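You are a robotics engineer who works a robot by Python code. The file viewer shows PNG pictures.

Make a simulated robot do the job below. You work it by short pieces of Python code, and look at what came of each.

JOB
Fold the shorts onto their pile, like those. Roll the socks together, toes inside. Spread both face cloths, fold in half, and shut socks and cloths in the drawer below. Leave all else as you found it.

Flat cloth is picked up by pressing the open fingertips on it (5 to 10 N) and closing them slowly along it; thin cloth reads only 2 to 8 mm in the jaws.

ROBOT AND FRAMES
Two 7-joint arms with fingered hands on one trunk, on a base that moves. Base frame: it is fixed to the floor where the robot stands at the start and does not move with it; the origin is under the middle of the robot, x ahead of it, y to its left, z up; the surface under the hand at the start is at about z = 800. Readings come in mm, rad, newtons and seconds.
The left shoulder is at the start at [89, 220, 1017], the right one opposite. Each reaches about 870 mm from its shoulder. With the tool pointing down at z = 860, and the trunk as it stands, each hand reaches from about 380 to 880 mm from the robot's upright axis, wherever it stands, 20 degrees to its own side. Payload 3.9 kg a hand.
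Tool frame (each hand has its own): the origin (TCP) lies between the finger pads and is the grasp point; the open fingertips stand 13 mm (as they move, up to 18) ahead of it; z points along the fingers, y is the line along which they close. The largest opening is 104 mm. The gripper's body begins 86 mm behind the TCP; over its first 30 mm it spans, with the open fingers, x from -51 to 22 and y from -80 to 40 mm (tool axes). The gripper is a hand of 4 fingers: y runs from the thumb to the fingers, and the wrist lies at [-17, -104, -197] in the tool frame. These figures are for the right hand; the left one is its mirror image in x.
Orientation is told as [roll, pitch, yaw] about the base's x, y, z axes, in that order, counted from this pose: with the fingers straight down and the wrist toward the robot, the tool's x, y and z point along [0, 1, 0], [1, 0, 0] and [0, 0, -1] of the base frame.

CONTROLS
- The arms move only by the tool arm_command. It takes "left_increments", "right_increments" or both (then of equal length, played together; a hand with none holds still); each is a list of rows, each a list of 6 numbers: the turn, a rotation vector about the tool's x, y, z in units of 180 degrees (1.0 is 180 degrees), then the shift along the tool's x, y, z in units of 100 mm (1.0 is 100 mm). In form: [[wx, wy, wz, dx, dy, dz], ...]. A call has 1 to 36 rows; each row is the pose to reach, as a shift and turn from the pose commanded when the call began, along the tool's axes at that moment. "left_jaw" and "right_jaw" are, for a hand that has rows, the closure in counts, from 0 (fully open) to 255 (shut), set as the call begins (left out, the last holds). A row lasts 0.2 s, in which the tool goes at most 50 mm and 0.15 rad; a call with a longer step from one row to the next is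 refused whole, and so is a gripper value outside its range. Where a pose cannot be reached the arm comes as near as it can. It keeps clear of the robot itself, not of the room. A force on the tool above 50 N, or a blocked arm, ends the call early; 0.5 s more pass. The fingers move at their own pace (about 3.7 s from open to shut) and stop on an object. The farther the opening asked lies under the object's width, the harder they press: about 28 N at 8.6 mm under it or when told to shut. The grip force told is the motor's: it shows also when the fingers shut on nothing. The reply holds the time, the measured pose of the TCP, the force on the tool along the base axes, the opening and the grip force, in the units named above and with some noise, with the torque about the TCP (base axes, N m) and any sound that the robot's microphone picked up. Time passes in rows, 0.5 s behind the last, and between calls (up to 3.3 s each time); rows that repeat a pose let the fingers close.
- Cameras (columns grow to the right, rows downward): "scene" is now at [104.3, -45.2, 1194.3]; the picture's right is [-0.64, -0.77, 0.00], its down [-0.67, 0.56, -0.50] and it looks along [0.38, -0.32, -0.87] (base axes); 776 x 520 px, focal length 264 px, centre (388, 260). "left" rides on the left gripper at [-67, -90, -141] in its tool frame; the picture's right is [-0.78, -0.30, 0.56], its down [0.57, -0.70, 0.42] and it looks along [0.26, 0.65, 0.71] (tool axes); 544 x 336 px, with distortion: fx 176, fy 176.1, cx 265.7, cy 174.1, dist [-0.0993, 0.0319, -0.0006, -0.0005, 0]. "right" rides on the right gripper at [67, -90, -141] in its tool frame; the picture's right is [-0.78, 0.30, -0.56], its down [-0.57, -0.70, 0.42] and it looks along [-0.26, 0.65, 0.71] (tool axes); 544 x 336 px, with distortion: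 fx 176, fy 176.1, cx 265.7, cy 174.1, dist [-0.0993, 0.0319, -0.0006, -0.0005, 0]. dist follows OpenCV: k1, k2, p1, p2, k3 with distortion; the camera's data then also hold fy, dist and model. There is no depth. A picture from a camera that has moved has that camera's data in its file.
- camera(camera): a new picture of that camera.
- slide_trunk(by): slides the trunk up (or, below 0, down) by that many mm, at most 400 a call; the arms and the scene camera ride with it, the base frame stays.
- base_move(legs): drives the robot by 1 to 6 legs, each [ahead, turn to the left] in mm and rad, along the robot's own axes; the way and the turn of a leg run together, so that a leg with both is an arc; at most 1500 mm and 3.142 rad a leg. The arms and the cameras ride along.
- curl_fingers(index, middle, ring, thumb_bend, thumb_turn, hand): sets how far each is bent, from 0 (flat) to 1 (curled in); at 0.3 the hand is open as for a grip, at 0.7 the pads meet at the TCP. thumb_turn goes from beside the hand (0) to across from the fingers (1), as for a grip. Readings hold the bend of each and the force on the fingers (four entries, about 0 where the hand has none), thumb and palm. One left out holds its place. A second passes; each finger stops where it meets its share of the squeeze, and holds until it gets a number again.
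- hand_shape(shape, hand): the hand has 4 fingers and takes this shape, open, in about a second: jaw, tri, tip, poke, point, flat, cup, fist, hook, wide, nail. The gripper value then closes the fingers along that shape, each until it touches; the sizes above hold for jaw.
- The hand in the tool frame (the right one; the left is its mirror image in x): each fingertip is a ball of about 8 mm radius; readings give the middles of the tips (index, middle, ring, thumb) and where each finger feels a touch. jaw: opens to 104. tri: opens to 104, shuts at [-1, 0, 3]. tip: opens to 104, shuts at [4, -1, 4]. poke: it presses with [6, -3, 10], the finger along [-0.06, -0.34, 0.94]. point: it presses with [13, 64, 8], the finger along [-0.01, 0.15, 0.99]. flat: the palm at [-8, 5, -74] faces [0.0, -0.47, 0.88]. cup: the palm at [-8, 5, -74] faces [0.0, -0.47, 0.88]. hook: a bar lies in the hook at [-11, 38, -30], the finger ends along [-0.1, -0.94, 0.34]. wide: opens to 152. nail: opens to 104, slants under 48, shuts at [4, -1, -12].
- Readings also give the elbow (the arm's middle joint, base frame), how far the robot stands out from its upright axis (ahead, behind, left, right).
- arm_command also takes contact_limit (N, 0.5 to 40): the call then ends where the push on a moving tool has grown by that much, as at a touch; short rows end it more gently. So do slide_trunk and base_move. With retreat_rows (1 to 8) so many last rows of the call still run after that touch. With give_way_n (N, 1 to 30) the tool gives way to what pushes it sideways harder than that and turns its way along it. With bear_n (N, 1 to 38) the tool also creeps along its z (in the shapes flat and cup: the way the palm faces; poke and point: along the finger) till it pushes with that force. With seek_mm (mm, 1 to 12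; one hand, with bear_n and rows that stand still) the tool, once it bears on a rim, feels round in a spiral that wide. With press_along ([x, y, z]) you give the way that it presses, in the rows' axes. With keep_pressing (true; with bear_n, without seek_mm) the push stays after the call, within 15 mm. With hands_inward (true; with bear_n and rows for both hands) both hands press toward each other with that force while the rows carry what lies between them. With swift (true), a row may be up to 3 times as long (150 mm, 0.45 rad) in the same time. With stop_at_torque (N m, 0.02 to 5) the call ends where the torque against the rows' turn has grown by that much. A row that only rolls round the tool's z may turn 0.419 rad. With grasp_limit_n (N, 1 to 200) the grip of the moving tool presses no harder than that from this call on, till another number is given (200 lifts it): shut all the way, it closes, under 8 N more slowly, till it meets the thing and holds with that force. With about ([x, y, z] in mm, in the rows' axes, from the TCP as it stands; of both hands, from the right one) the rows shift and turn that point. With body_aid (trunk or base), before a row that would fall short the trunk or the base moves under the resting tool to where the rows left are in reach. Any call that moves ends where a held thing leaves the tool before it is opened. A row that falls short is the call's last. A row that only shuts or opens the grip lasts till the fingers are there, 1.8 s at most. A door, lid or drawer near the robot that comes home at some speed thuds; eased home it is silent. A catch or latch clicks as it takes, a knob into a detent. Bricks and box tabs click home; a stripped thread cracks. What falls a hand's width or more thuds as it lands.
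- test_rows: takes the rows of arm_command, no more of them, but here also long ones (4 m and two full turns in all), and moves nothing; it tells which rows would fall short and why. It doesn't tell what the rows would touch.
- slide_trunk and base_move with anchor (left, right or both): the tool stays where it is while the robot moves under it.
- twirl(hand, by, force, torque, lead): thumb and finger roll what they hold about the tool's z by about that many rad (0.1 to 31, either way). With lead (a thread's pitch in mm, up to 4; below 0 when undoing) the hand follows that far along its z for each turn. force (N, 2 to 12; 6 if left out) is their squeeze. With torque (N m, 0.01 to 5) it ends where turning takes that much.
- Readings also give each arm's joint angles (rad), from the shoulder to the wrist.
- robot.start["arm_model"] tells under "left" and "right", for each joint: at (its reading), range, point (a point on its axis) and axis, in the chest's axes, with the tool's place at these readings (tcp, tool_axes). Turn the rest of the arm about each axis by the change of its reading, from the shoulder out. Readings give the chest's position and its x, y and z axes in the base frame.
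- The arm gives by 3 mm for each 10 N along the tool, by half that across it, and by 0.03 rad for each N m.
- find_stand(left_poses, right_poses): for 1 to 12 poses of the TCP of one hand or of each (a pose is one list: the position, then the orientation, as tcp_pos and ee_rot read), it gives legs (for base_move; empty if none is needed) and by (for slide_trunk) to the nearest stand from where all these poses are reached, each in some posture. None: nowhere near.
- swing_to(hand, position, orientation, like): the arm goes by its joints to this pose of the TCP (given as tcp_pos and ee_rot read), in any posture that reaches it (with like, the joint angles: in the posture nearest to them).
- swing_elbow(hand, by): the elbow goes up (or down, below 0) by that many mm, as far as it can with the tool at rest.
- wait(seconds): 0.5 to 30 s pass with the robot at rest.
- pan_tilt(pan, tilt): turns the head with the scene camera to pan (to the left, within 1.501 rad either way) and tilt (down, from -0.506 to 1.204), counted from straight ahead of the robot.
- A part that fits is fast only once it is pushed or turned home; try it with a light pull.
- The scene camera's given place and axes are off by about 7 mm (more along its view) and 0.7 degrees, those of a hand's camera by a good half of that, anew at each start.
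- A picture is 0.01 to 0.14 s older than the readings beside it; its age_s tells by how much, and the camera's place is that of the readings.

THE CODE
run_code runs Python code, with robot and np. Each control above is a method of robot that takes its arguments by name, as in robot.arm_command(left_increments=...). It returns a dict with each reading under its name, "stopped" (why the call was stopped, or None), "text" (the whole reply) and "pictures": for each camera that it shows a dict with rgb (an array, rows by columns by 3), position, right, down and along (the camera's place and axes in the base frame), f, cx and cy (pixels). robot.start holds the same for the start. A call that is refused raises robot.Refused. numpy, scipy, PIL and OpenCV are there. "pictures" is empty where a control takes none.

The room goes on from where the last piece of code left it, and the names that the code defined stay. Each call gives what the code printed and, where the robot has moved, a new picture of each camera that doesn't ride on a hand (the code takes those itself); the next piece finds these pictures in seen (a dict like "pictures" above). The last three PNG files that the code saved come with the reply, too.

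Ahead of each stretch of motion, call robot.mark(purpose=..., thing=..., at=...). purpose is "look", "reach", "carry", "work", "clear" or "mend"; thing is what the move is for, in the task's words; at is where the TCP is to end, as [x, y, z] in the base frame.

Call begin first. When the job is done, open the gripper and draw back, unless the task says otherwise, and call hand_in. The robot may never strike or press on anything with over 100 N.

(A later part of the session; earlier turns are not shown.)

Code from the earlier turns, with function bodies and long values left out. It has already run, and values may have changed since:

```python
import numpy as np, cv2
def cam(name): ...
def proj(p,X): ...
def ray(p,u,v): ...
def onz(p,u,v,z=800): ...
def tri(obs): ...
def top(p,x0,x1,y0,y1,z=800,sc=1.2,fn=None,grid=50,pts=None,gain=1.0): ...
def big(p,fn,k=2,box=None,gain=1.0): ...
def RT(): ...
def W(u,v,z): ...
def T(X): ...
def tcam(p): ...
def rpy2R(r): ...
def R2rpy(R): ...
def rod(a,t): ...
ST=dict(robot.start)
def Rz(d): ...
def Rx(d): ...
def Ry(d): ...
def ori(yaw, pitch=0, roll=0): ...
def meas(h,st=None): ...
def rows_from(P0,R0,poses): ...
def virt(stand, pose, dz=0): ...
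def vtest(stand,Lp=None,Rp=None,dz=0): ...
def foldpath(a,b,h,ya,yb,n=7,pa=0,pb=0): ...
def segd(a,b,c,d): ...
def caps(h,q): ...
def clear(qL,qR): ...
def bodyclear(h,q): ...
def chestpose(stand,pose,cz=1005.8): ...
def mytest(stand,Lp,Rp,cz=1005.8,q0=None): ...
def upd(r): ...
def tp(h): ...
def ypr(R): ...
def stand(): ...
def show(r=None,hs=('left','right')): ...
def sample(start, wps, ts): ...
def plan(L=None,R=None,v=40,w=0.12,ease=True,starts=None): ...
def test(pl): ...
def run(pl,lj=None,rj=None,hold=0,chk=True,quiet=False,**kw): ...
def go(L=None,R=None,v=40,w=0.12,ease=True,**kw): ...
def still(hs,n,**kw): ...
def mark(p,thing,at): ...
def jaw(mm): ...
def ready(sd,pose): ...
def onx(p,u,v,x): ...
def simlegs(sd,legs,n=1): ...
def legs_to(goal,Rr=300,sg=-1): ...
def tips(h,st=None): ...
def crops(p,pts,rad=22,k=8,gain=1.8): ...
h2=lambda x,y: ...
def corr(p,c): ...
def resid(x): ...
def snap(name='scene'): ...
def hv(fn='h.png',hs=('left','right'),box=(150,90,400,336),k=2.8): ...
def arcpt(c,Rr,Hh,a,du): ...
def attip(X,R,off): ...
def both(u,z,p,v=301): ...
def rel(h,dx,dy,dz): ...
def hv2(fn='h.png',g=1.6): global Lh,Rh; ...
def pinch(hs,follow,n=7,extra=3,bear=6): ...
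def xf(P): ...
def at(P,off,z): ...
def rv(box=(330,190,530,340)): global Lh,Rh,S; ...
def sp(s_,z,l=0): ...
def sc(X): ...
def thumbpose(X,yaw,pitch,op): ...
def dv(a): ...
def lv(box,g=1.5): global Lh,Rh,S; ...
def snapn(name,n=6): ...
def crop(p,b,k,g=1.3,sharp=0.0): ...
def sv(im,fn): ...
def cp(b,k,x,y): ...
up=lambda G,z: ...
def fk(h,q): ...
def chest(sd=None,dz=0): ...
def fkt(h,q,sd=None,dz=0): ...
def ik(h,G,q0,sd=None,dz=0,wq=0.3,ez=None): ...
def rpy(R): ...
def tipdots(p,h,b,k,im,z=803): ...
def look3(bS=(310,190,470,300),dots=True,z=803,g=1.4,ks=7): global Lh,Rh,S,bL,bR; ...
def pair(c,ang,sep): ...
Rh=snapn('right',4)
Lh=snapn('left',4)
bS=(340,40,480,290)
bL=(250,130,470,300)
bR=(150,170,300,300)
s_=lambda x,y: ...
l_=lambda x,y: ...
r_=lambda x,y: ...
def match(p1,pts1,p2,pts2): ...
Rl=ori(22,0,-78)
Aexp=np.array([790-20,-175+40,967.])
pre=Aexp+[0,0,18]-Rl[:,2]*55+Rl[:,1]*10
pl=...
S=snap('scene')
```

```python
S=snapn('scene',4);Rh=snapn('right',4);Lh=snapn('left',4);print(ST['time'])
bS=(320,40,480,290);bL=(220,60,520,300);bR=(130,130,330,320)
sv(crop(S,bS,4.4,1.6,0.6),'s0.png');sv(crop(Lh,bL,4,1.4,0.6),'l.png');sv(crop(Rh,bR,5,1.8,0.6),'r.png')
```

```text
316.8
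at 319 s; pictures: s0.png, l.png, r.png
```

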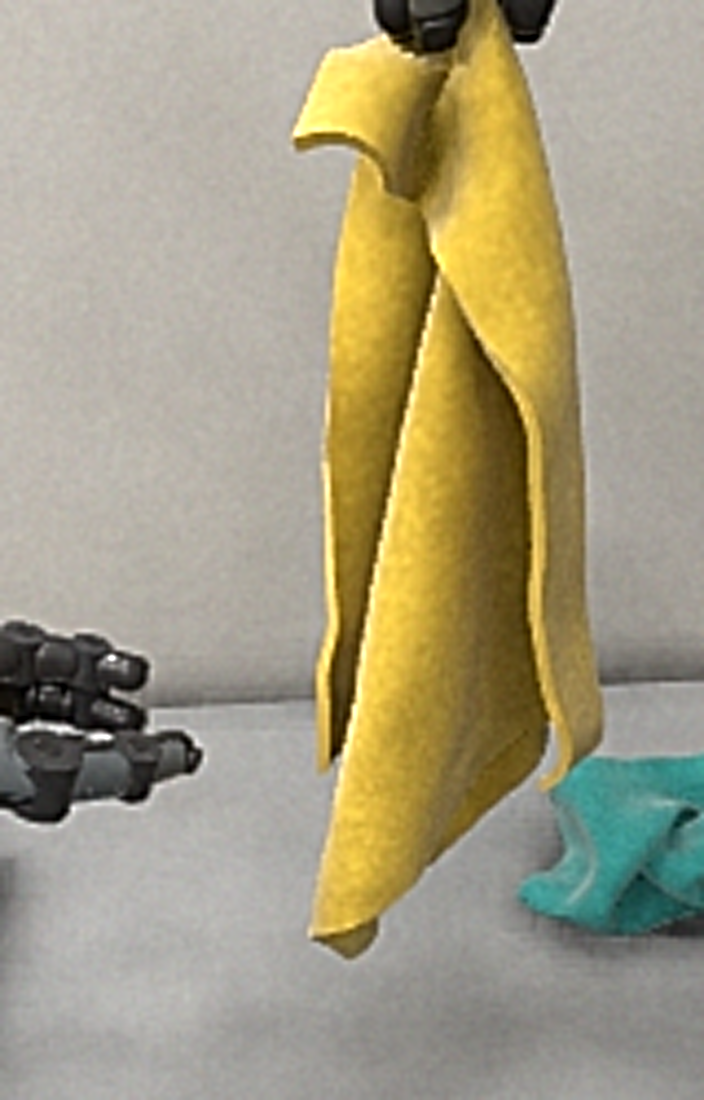

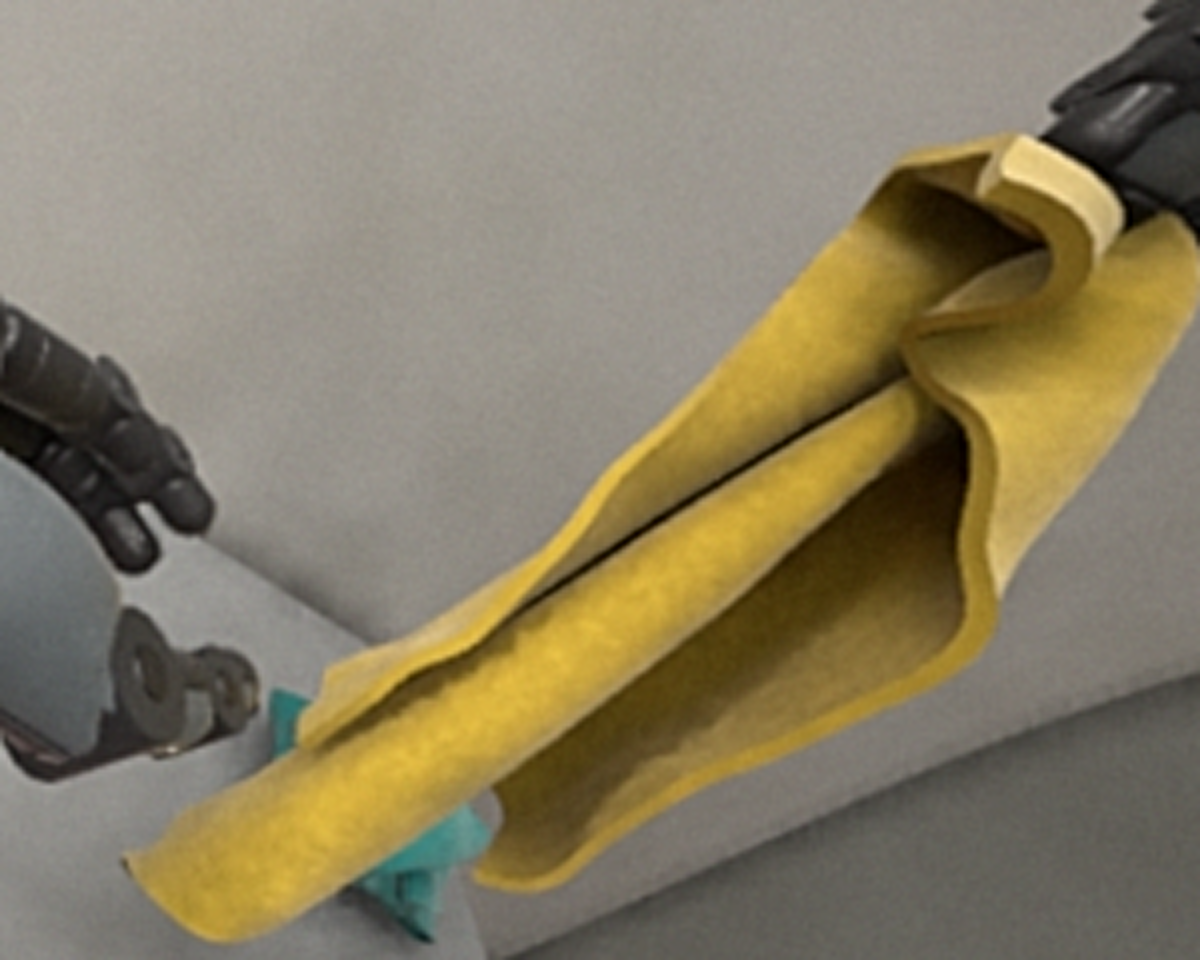

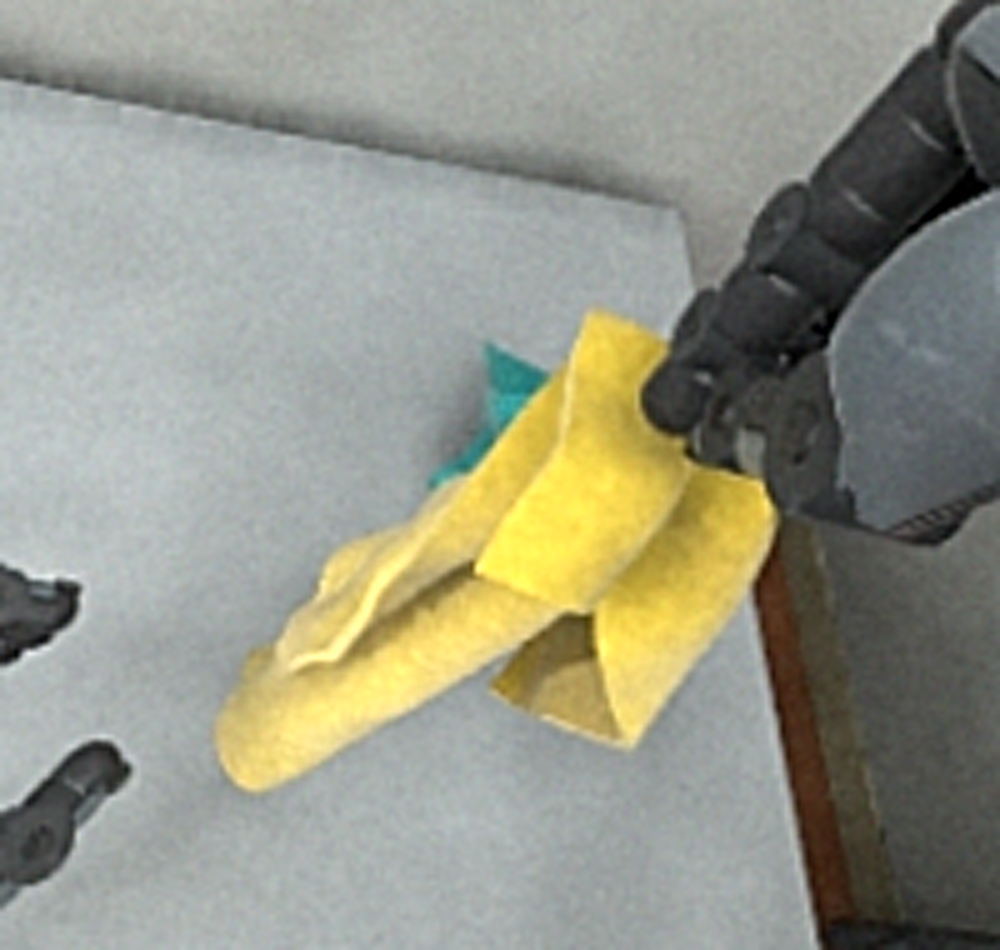

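```python
s_=lambda x,y:(S,*cp(bS,4.4,x,y));l_=lambda x,y:(Lh,*cp(bL,4,x,y));r_=lambda x,y:(Rh,*cp(bR,5,x,y))
print('A',tri([s_(322,770),l_(303,745),r_(278,668)]))
print('A2',tri([s_(322,672),l_(415,672),r_(335,655)]))
print('C',tri([s_(543,788),l_(473,878),r_(490,688)]))
print('Ck',tri([s_(528,410),l_(985,640),r_(632,745)]))
print('D',tri([s_(352,958),l_(122,860),r_(248,650)]))
hemL=[(303,745),(360,708),(415,672),(475,640),(540,575),(610,475),(700,395)]
print(match(s_,[(323,750),(322,710),(322,672),(332,625),(328,540),(326,450)],l_,hemL))
print('cams',S['position'],Lh['position'],Rh['position'])
print('ridge',match(s_,[(315,930),(335,800),(352,720),(368,620),(390,480)],l_,[(230,940),(300,850),(380,770),(500,680),(650,560),(800,450),(900,390)]))
print(tips('left'))
```

```text
A (array([ 761.2, -150. ,  969.9]), [1.8910291922599687, 3.715929875793618, 2.9331580487523916])
A2 (array([ 761.7, -152.9, 1013. ]), [5.270485107757208, 2.148574381394451, 3.983370718453874])
C (array([ 744.9, -234.1,  966.4]), [1.295330950463444, 4.032338205890136, 3.894509003405673])
Ck (array([ 724.7, -202.1, 1115.3]), [3.6748898137209616, 4.082437202215533, 2.4739677649290144])
D (array([ 776.4, -166.1,  854.5]), [0.45298264034818914, 5.647663912688309, 5.645850471585051])
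[[ 755.  -148.   981.7    0. ]
 [ 754.4 -147.3  999.3    0. ]
 [ 754.2 -147.1 1014.9    0. ]
 [ 755.2 -150.5 1032.5    0.1]
 [ 760.6 -149.3 1061.     0.2]
 [ 772.8 -149.9 1086.1    0.2]]
cams [ 372.2  -98.7 1220.2] [ 632.3   -1.2 1091.3] [ 741.2  -64.9 1329.8]
ridge [[ 707.1 -141.7  939.     5.5]
 [ 729.7 -149.5  975.9    0.2]
 [ 741.9 -156.7 1001.8    0. ]
 [ 749.9 -162.5 1036.3    0. ]
 [ 760.4 -169.7 1080.2    0.1]]
[[ 782.3  -77.5 1004.9]
 [ 781.6  -73.9  985.6]
 [ 777.7  -67.3  965.1]
 [ 735.5  -93.4  996.4]]
at 319 s; pictures: none, as the robot has not moved
```

```python
Rl=ori(28,0,-78)
th=lambda X:attip(X,Rl,[0,-24.5,3])
mark('reach','corner of the yellow face cloth',th((755,-166,988))[0])
r=go(L=[th((752,-122,1075)),th((766,-147,1096)),th((777,-167,1092)),th((761,-167,1058)),th((755,-166,988))],v=17,hold=1)
S=snap('scene');Rh=snap('right');Lh=snap('left')
sv(crop(S,bS,4.4,1.6,0.6),'s0.png');sv(crop(Lh,(200,60,500,300),4,1.4,0.6),'l.png');sv(crop(Rh,bR,5,1.8,0.6),'r.png')
```

```text
t 322.5 stopped: None | left joints allow a turn about the tool's z of: [1.047, -1.396]
  left [ 775.5 -152.   988.2] ypr [ 28.1   0.1 -78.2] F [-3.1 -1.3  0.2] open 31.0 grip 0.1 ff [0.1, 0.0, 0.1, 0.0, 0.1, 0.0]
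at 324 s; pictures: scene, s0.png, l.png, r.png
```

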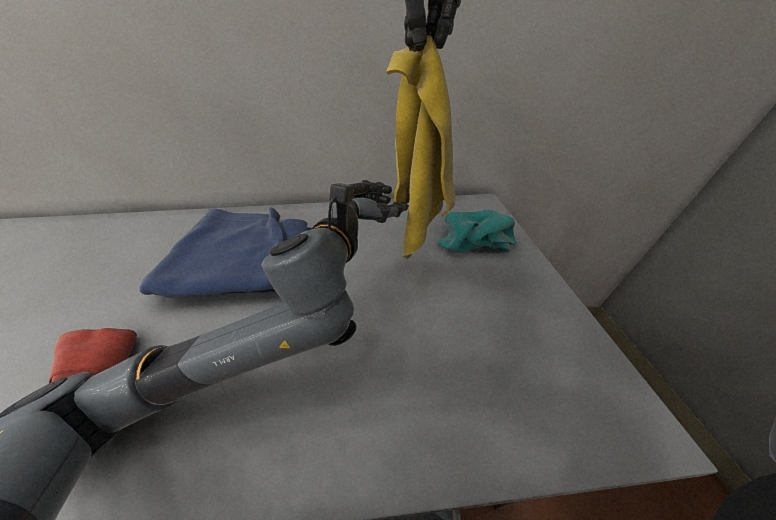

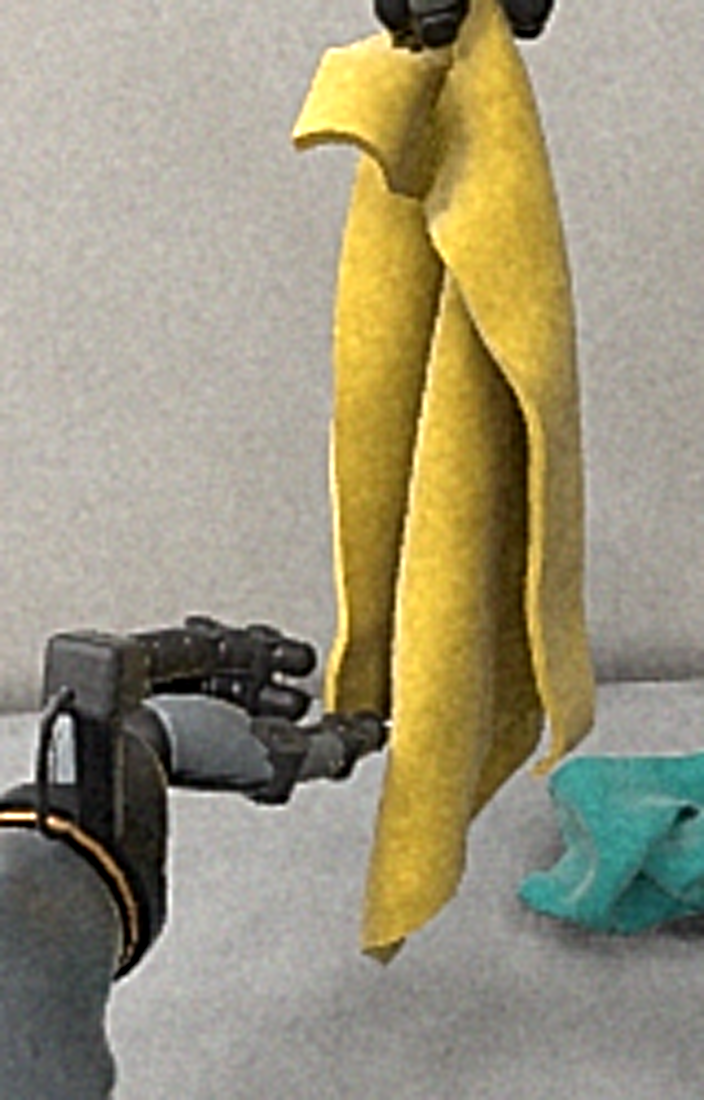

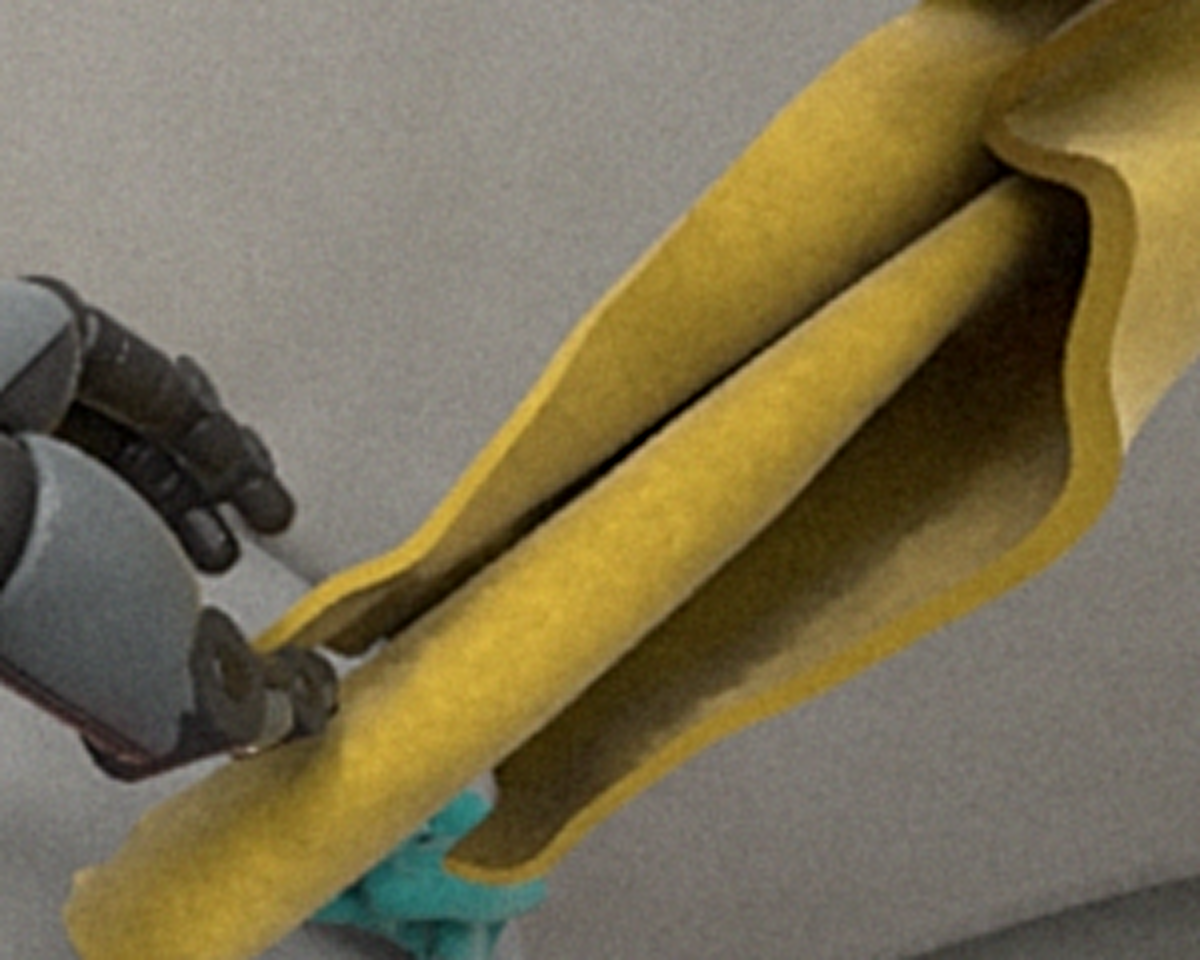

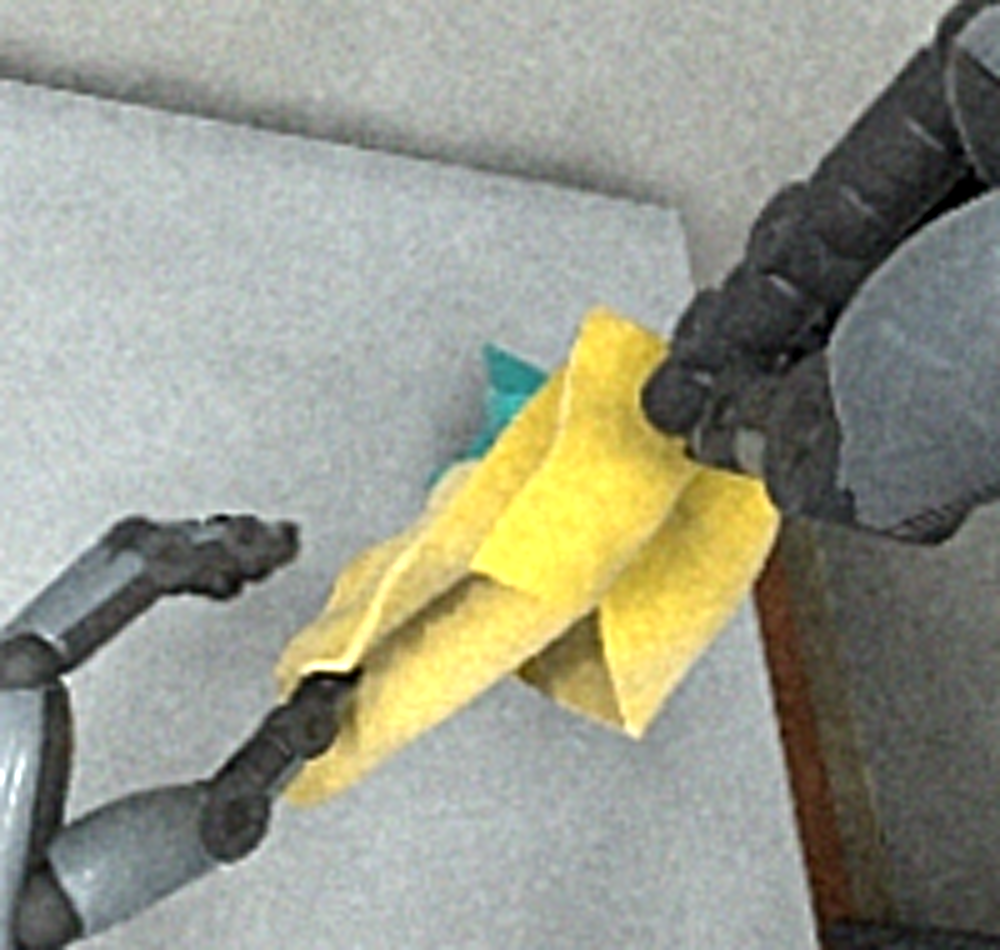

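```python
P,R=tp('left')
r=go(L=[(P+R@np.array([0,-13,4.]),R)],v=2.6,ease=False,lj=255,hold=3)
mark('work','spread the yellow face cloth',(760,25,1140))
pl=plan(L=[((760,-125,995),ori(24,0,-72)),((760,-45,1045),ori(12,0,-45)),((760,25,1140),ori(0,0,-12))],
        R=[((787,-177,1195),ori(-10,3)),((775,-185,1172),ori(35,3)),((760,-188,1140),ori(78,3))],v=22,w=0.12)
print([round(np.linalg.norm(a[0]-b[0])) for a,b in zip(pl['left'],pl['right'])])
r=run(pl,hold=2)
S=snap('scene');sv(crop(S,(200,20,520,290),4,1.7,0.6),'s0.png');hv2()
```

```text
t 326.5 stopped: stopped in row 8 (left hand): the arm was blocked (forearm on something outside); the commanded pose is now the measured one | left joints allow a turn about the tool's z of: [1.047, -1.396] the left forearm leant on something, up to 55 N hardest press of base, trunk or arm so far: 54 N stops so far: 1 stopped in row 8 (left hand): the arm was blocked (forearm on something outside); the commanded pose is now the measured one
  left [ 767.6 -156.7  990.2] ypr [ 28.6   1.2 -78.2] F [-3.4 -0.9  0.3] open 0.0 grip 28.0 ff [0.2, 0.0, 0.0, 0.0, 0.0, 0.1]
[212, 211, 210, 208, 205, 202, 198, 195, 192, 190, 189, 189, 190, 192, 196, 202, 209, 213]
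t 331.4 stopped: None | left joints allow a turn about the tool's z of: [2.269, -1.92] right joints allow a turn about the tool's z of: [3.142, -0.873] hardest press of base, trunk or arm so far: 54 N stops so far: 1
  left [ 760.5   25.  1139.8] ypr [ -0.   -0.1 -11.8] F [-0.5 -3.8 -0.3] open 0.0 grip 27.8 ff [0.0, 0.0, 0.0, 0.0, 0.0, 0.0]
  right [ 760.3 -186.8 1139.5] ypr [78.6  3.  -0. ] F [-0.1  3.   0.4] open 0.0 grip 28.3 ff [0.0, 0.0, 0.0, 0.0, 0.1, 0.0]
at 333 s; hardest press of base, trunk or arm so far: 54 N; pictures: scene, s0.png, h.png
```

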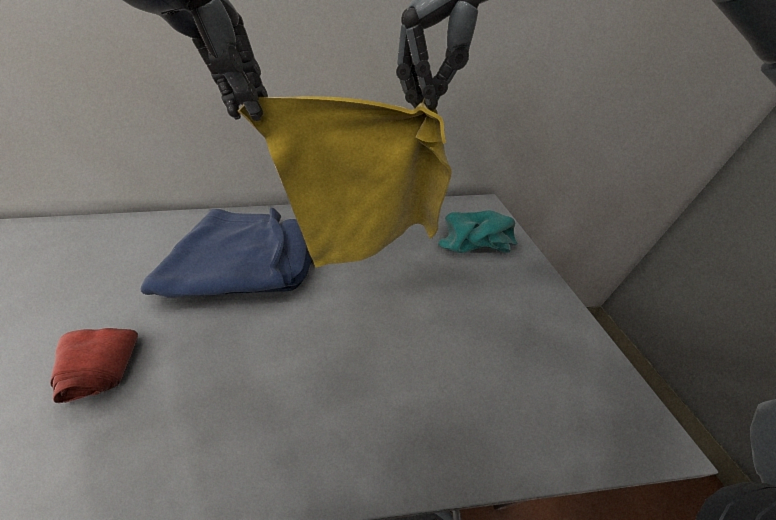

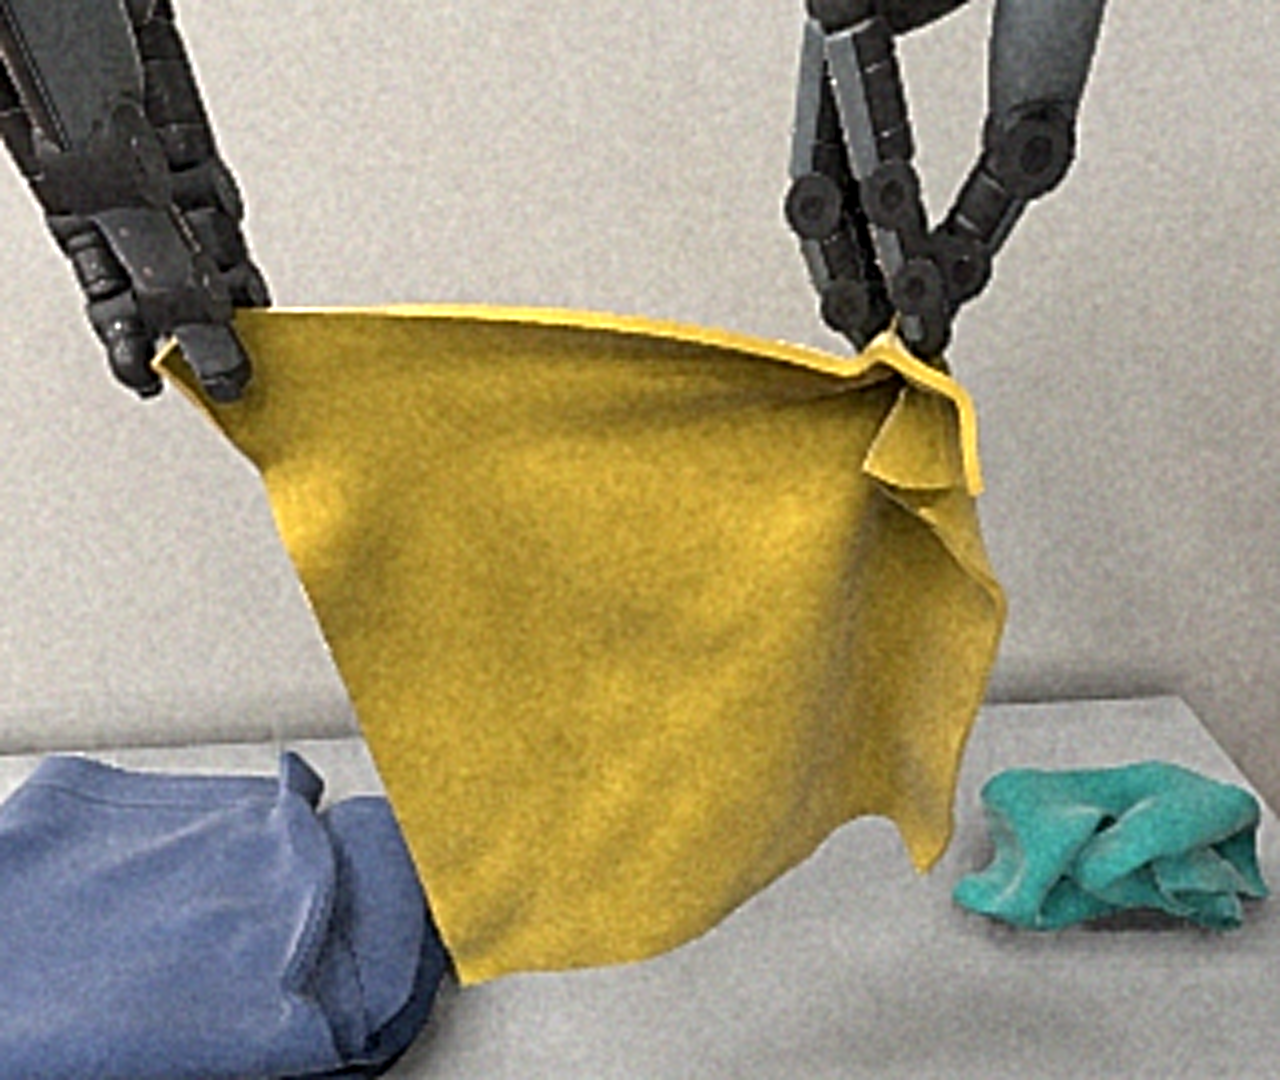

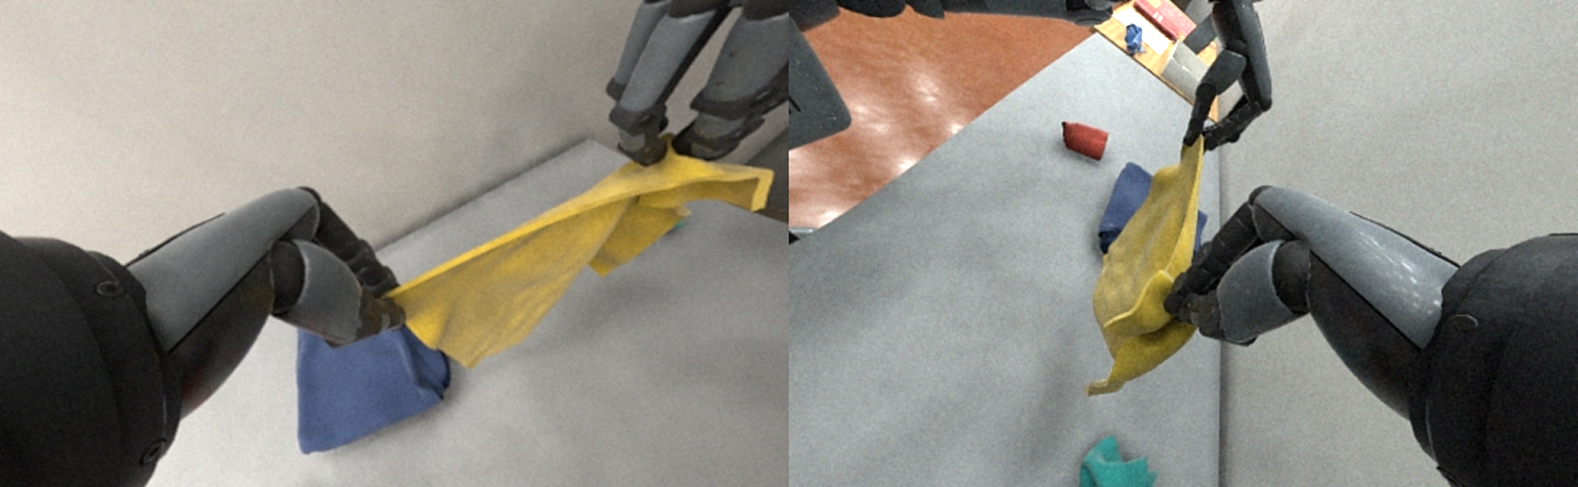

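```python
_show=show
def show(r=None,hs=('left','right')):
    _show(r,hs);print('  elbows',T(np.array(ST['left_elbow'],float)).round(),T(np.array(ST['right_elbow'],float)).round(),'chest z',ST['chest position'][2])
show()
def onu(p,x,y,u):
    d=ray(p,x,y);o=np.asarray(p['position']);return o+d*(u-o[0])/d[0]
print('D',onu(S,316,266,750),'C',onu(S,430,237,730))
mark('carry','yellow face cloth',(760,25,1140))
r=upd(robot.slide_trunk(by=150,anchor='both'));show(r)
r=upd(robot.base_move(legs=[[-230,0]],anchor='both'));show(r);print(stand())
S=snap();top(S,380,1120,-520,480,z=805,sc=1.2,fn='t.png',gain=1.3);
```

```text
left [ 760.5   25.  1139.8] ypr [ -0.   -0.1 -11.8] F [-0.5 -3.8 -0.3] open 0.0 grip 27.8 ff [0.0, 0.0, 0.0, 0.0, 0.0, 0.0]
  right [ 760.3 -186.8 1139.5] ypr [78.6  3.  -0. ] F [-0.1  3.   0.4] open 0.0 grip 28.3 ff [0.0, 0.0, 0.0, 0.0, 0.1, 0.0]
  elbows [ 517.  323. 1113.] [ 511. -488. 1156.] chest z 1011.4
D [750.    0.5 871. ] C [ 730.  -209.4  939. ]
t 335.9 stopped: None | hardest press of base, trunk or arm so far: 54 N stops so far: 1
  left [ 760.8   25.4 1139.3] ypr [ -0.   -0.  -11.9] F [-0.6 -3.5 -0.8] open 0.0 grip 27.8 ff [0.0, 0.0, 0.0, 0.1, 0.1, 0.0]
  right [ 760.  -186.9 1138.6] ypr [78.5  3.2  0. ] F [-0.3  3.2  0.5] open 0.0 grip 27.8 ff [0.1, 0.1, 0.0, 0.0, 0.0, 0.1]
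  elbows [ 483.  365. 1208.] [ 491. -527. 1262.] chest z 1159.9
t 340.4 stopped: None | hardest press of base, trunk or arm so far: 54 N stops so far: 1 cut short: leg 1
  left [ 760.5   23.5 1139.5] ypr [ -0.3  -0.2 -11.9] F [-0.6 -4.  -0.3] open 0.0 grip 28.0 ff [0.0, 0.1, 0.0, 0.1, 0.1, 0.0]
  right [ 759.9 -187.  1139. ] ypr [78.3  3.2  0. ] F [-0.1  3.4  0.3] open 0.0 grip 27.6 ff [0.0, 0.1, 0.0, 0.1, 0.1, 0.0]
  elbows [ 399.  284. 1200.] [ 423. -395. 1249.] chest z 1159.1
(np.float64(69.0965392752627), np.float64(-86.22916130974534), -0.2423384605776751)
at 341 s; hardest press of base, trunk or arm so far: 54 N; pictures: scene, t.png
```

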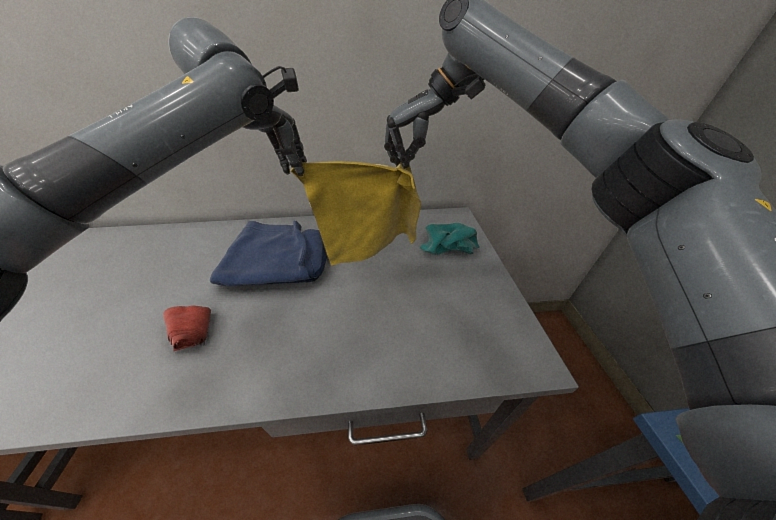

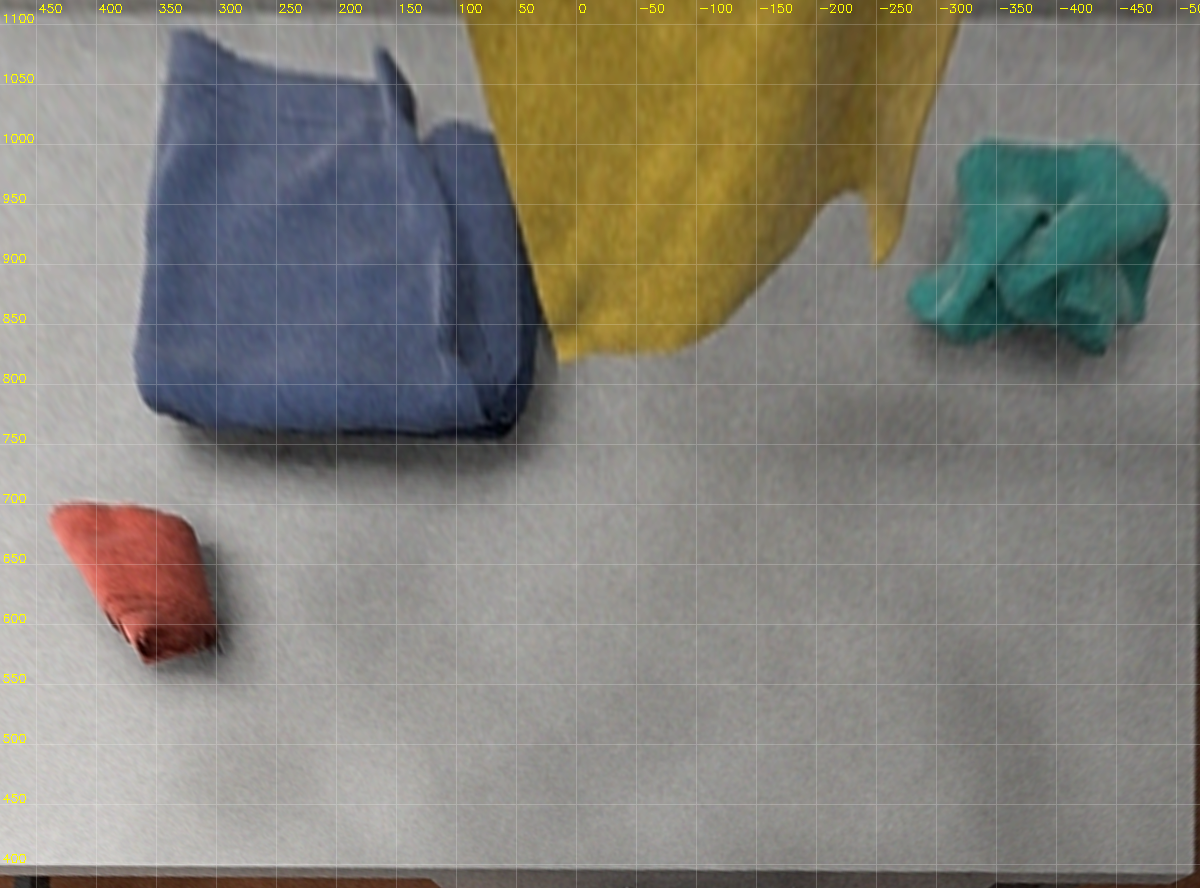

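```python
mark('work','spread the yellow face cloth',(452,178,822))
for yl,pt in ((-25,12),(-35,8),(-45,5)):
    pl=plan(L=[((738,120,1120),ori(-5,0,-8)),((728,178,1088),ori(-8,0,-5)),((695,178,1050),ori(-12,3,-3)),((570,178,930),ori(yl*.7,pt*.7)),((475,178,842),ori(yl,pt)),((452,178,824),ori(yl,pt))],
        R=[((742,-86,1095),ori(79,3)),((738,-24,1048),ori(80,3)),((712,-24,1012),ori(80,3)),((605,-24,912),ori(82,3)),((522,-24,836),ori(84,3)),((500,-24,821),ori(85,3))],v=28)
    t=test(pl);print(yl,pt,t[:200])
    if 'every' in t: break
print([round(np.linalg.norm(a[0]-b[0])) for a,b in zip(pl['left'],pl['right'])])
r=run(pl)
S=snapn('scene',2);top(S,380,820,-250,350,z=805,sc=2,fn='t.png',gain=1.3);hv2()
```

```text
-25 12 every row is in reach
[210, 209, 209, 208, 207, 207, 206, 206, 206, 206, 206, 206, 206, 206, 206, 206, 206, 207, 207, 207, 208, 208]
t 346.3 stopped: None | left joints allow a turn about the tool's z of: [0.0, -0.524] right joints allow a turn about the tool's z of: [2.618, -3.142] hardest press of base, trunk or arm so far: 54 N stops so far: 1
  left [452.2 177.6 824.8] ypr [-25.2  12.   -0. ] F [ 0.9 -3.5 -0.2] open 0.0 grip 27.8 ff [0.0, 0.0, 0.0, 0.0, 0.1, 0.0]
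  right [499.  -22.5 822.1] ypr [85.2  3.3 -0. ] F [-1.1  4.   1.1] open 0.0 grip 28.0 ff [0.0, 0.0, 0.1, 0.0, 0.1, 0.0]
  elbows [ 153.  410. 1245.] [ 404. -453. 1139.] chest z 1159.3
at 346 s; hardest press of base, trunk or arm so far: 54 N; pictures: scene, t.png, h.png
```

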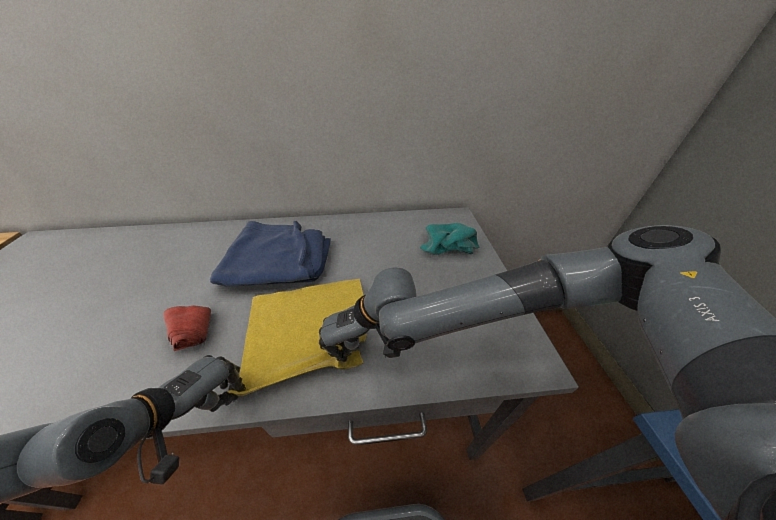

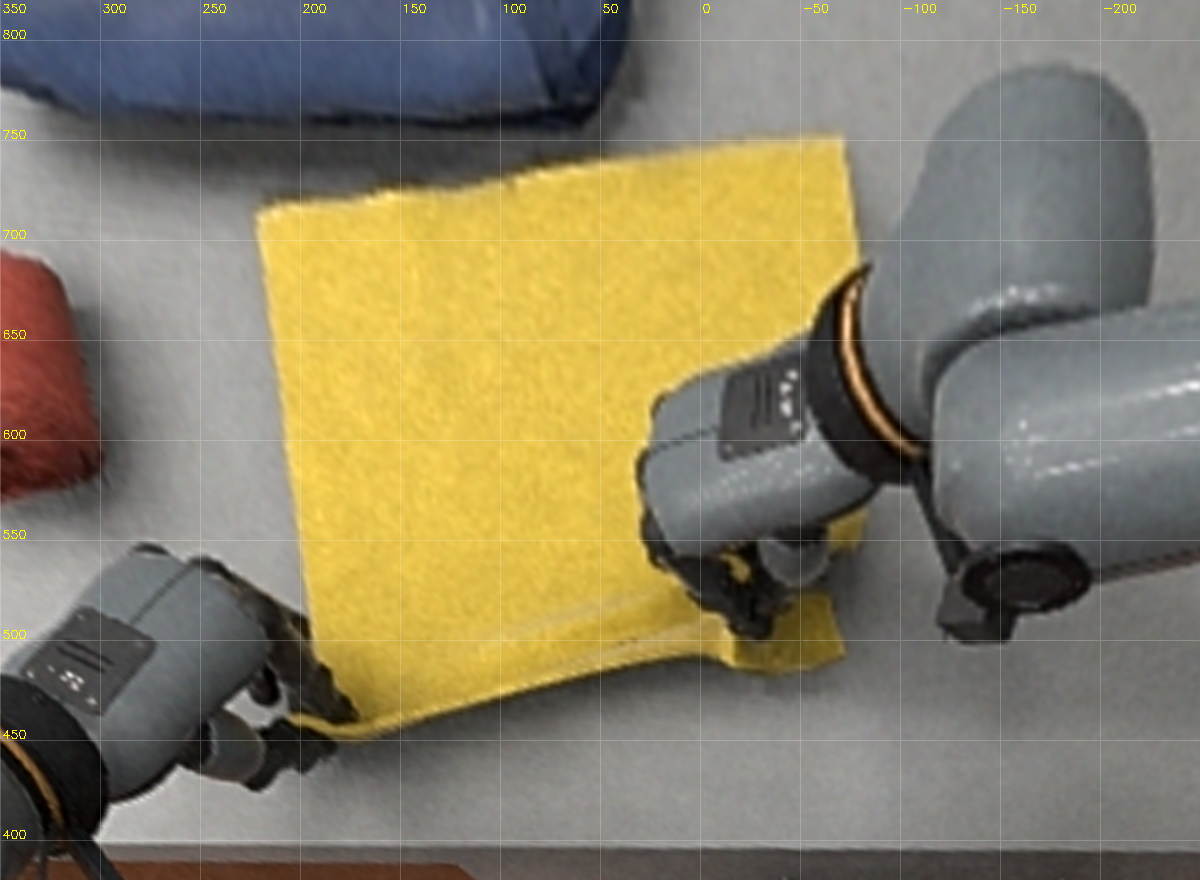

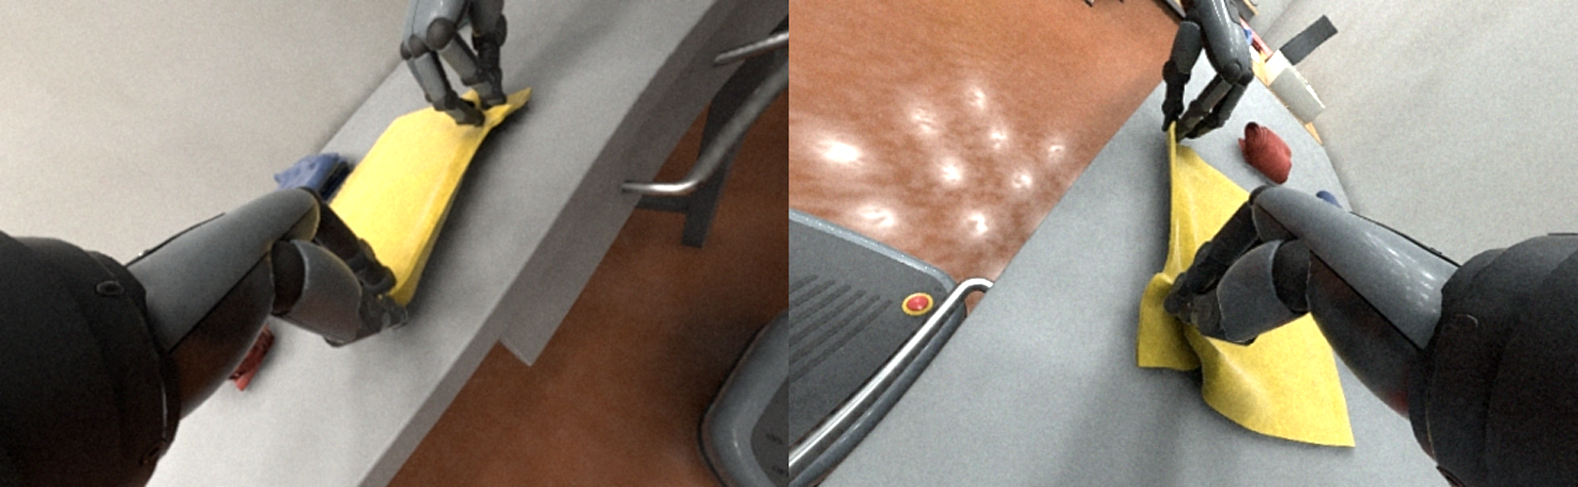

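```python
r=go(L=[((450,178,821),ori(-25,12))],R=[((468,-26,819),ori(88,3))],v=9)
mark('clear','yellow face cloth',(480,-60,900))
PL,RL=tp('left');PR,RR=tp('right')
r=go(L=[(PL+[-2,0,3],RL),(PL+[-4,2,8],RL),(PL+[10,10,80],ori(-30,8))],R=[(PR+[0,-6,0],RR),(PR+[0,-12,3],RR),(PR+[10,-30,80],ori(75,3))],v=7,lj=jaw(40),rj=jaw(48)) if False else None
pl={'left':[(PL+[-1*i,0,0.8*i],RL) for i in range(1,6)],'right':[(PR+[0,-2.4*i,0.3*i],RR) for i in range(1,6)]}
p2=plan(L=[(PL+[15,10,85],ori(-32,8))],R=[(PR+[15,-35,85],ori(72,3))],v=22,starts={h:pl[h][-1] for h in pl})
r=run({h:pl[h]+p2[h] for h in pl},lj=jaw(40),rj=jaw(48))
S=snapn('scene',2);top(S,380,820,-250,350,z=805,sc=2,fn='t.png',gain=1.3);hv2()
```

```text
t 347.6 stopped: None | left joints allow a turn about the tool's z of: [0.0, -0.698] right joints allow a turn about the tool's z of: [1.92, -3.316] hardest press of base, trunk or arm so far: 54 N stops so far: 1
  left [450.  178.2 820.2] ypr [-24.7  12.   -0. ] F [ 0.2 -2.1  0.2] open 0.0 grip 27.9 ff [0.0, 0.0, 0.0, 0.1, 0.0, 0.1]
  right [469.9 -26.6 819.9] ypr [87.8  2.9 -0.3] F [0.4 1.9 4.2] open 0.0 grip 28.2 ff [0.0, 0.0, 0.0, 0.0, 0.1, 0.1]
  elbows [ 154.  410. 1241.] [ 399. -461. 1135.] chest z 1159.2
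t 351.7 stopped: None | left joints allow a turn about the tool's z of: [5.061, 0.0] right joints allow a turn about the tool's z of: [2.269, -3.491] hardest press of base, trunk or arm so far: 54 N stops so far: 1
  left [465.3 188.8 905.2] ypr [-32.2   7.9   0. ] F [-0.7  0.1 -0.4] open 41.5 grip 0.0 ff [0.0, 0.0, 0.2, 0.0, 0.0, 0.0]
  right [485.  -62.  902.7] ypr [72.3  2.6  0.1] F [0.2 0.2 0.1] open 49.6 grip 0.1 ff [0.0, 0.1, 0.0, 0.1, 0.0, 0.0]
  elbows [  90.  401. 1248.] [ 368. -505. 1172.] chest z 1158.6
at 352 s; hardest press of base, trunk or arm so far: 54 N; pictures: scene, t.png, h.png
```

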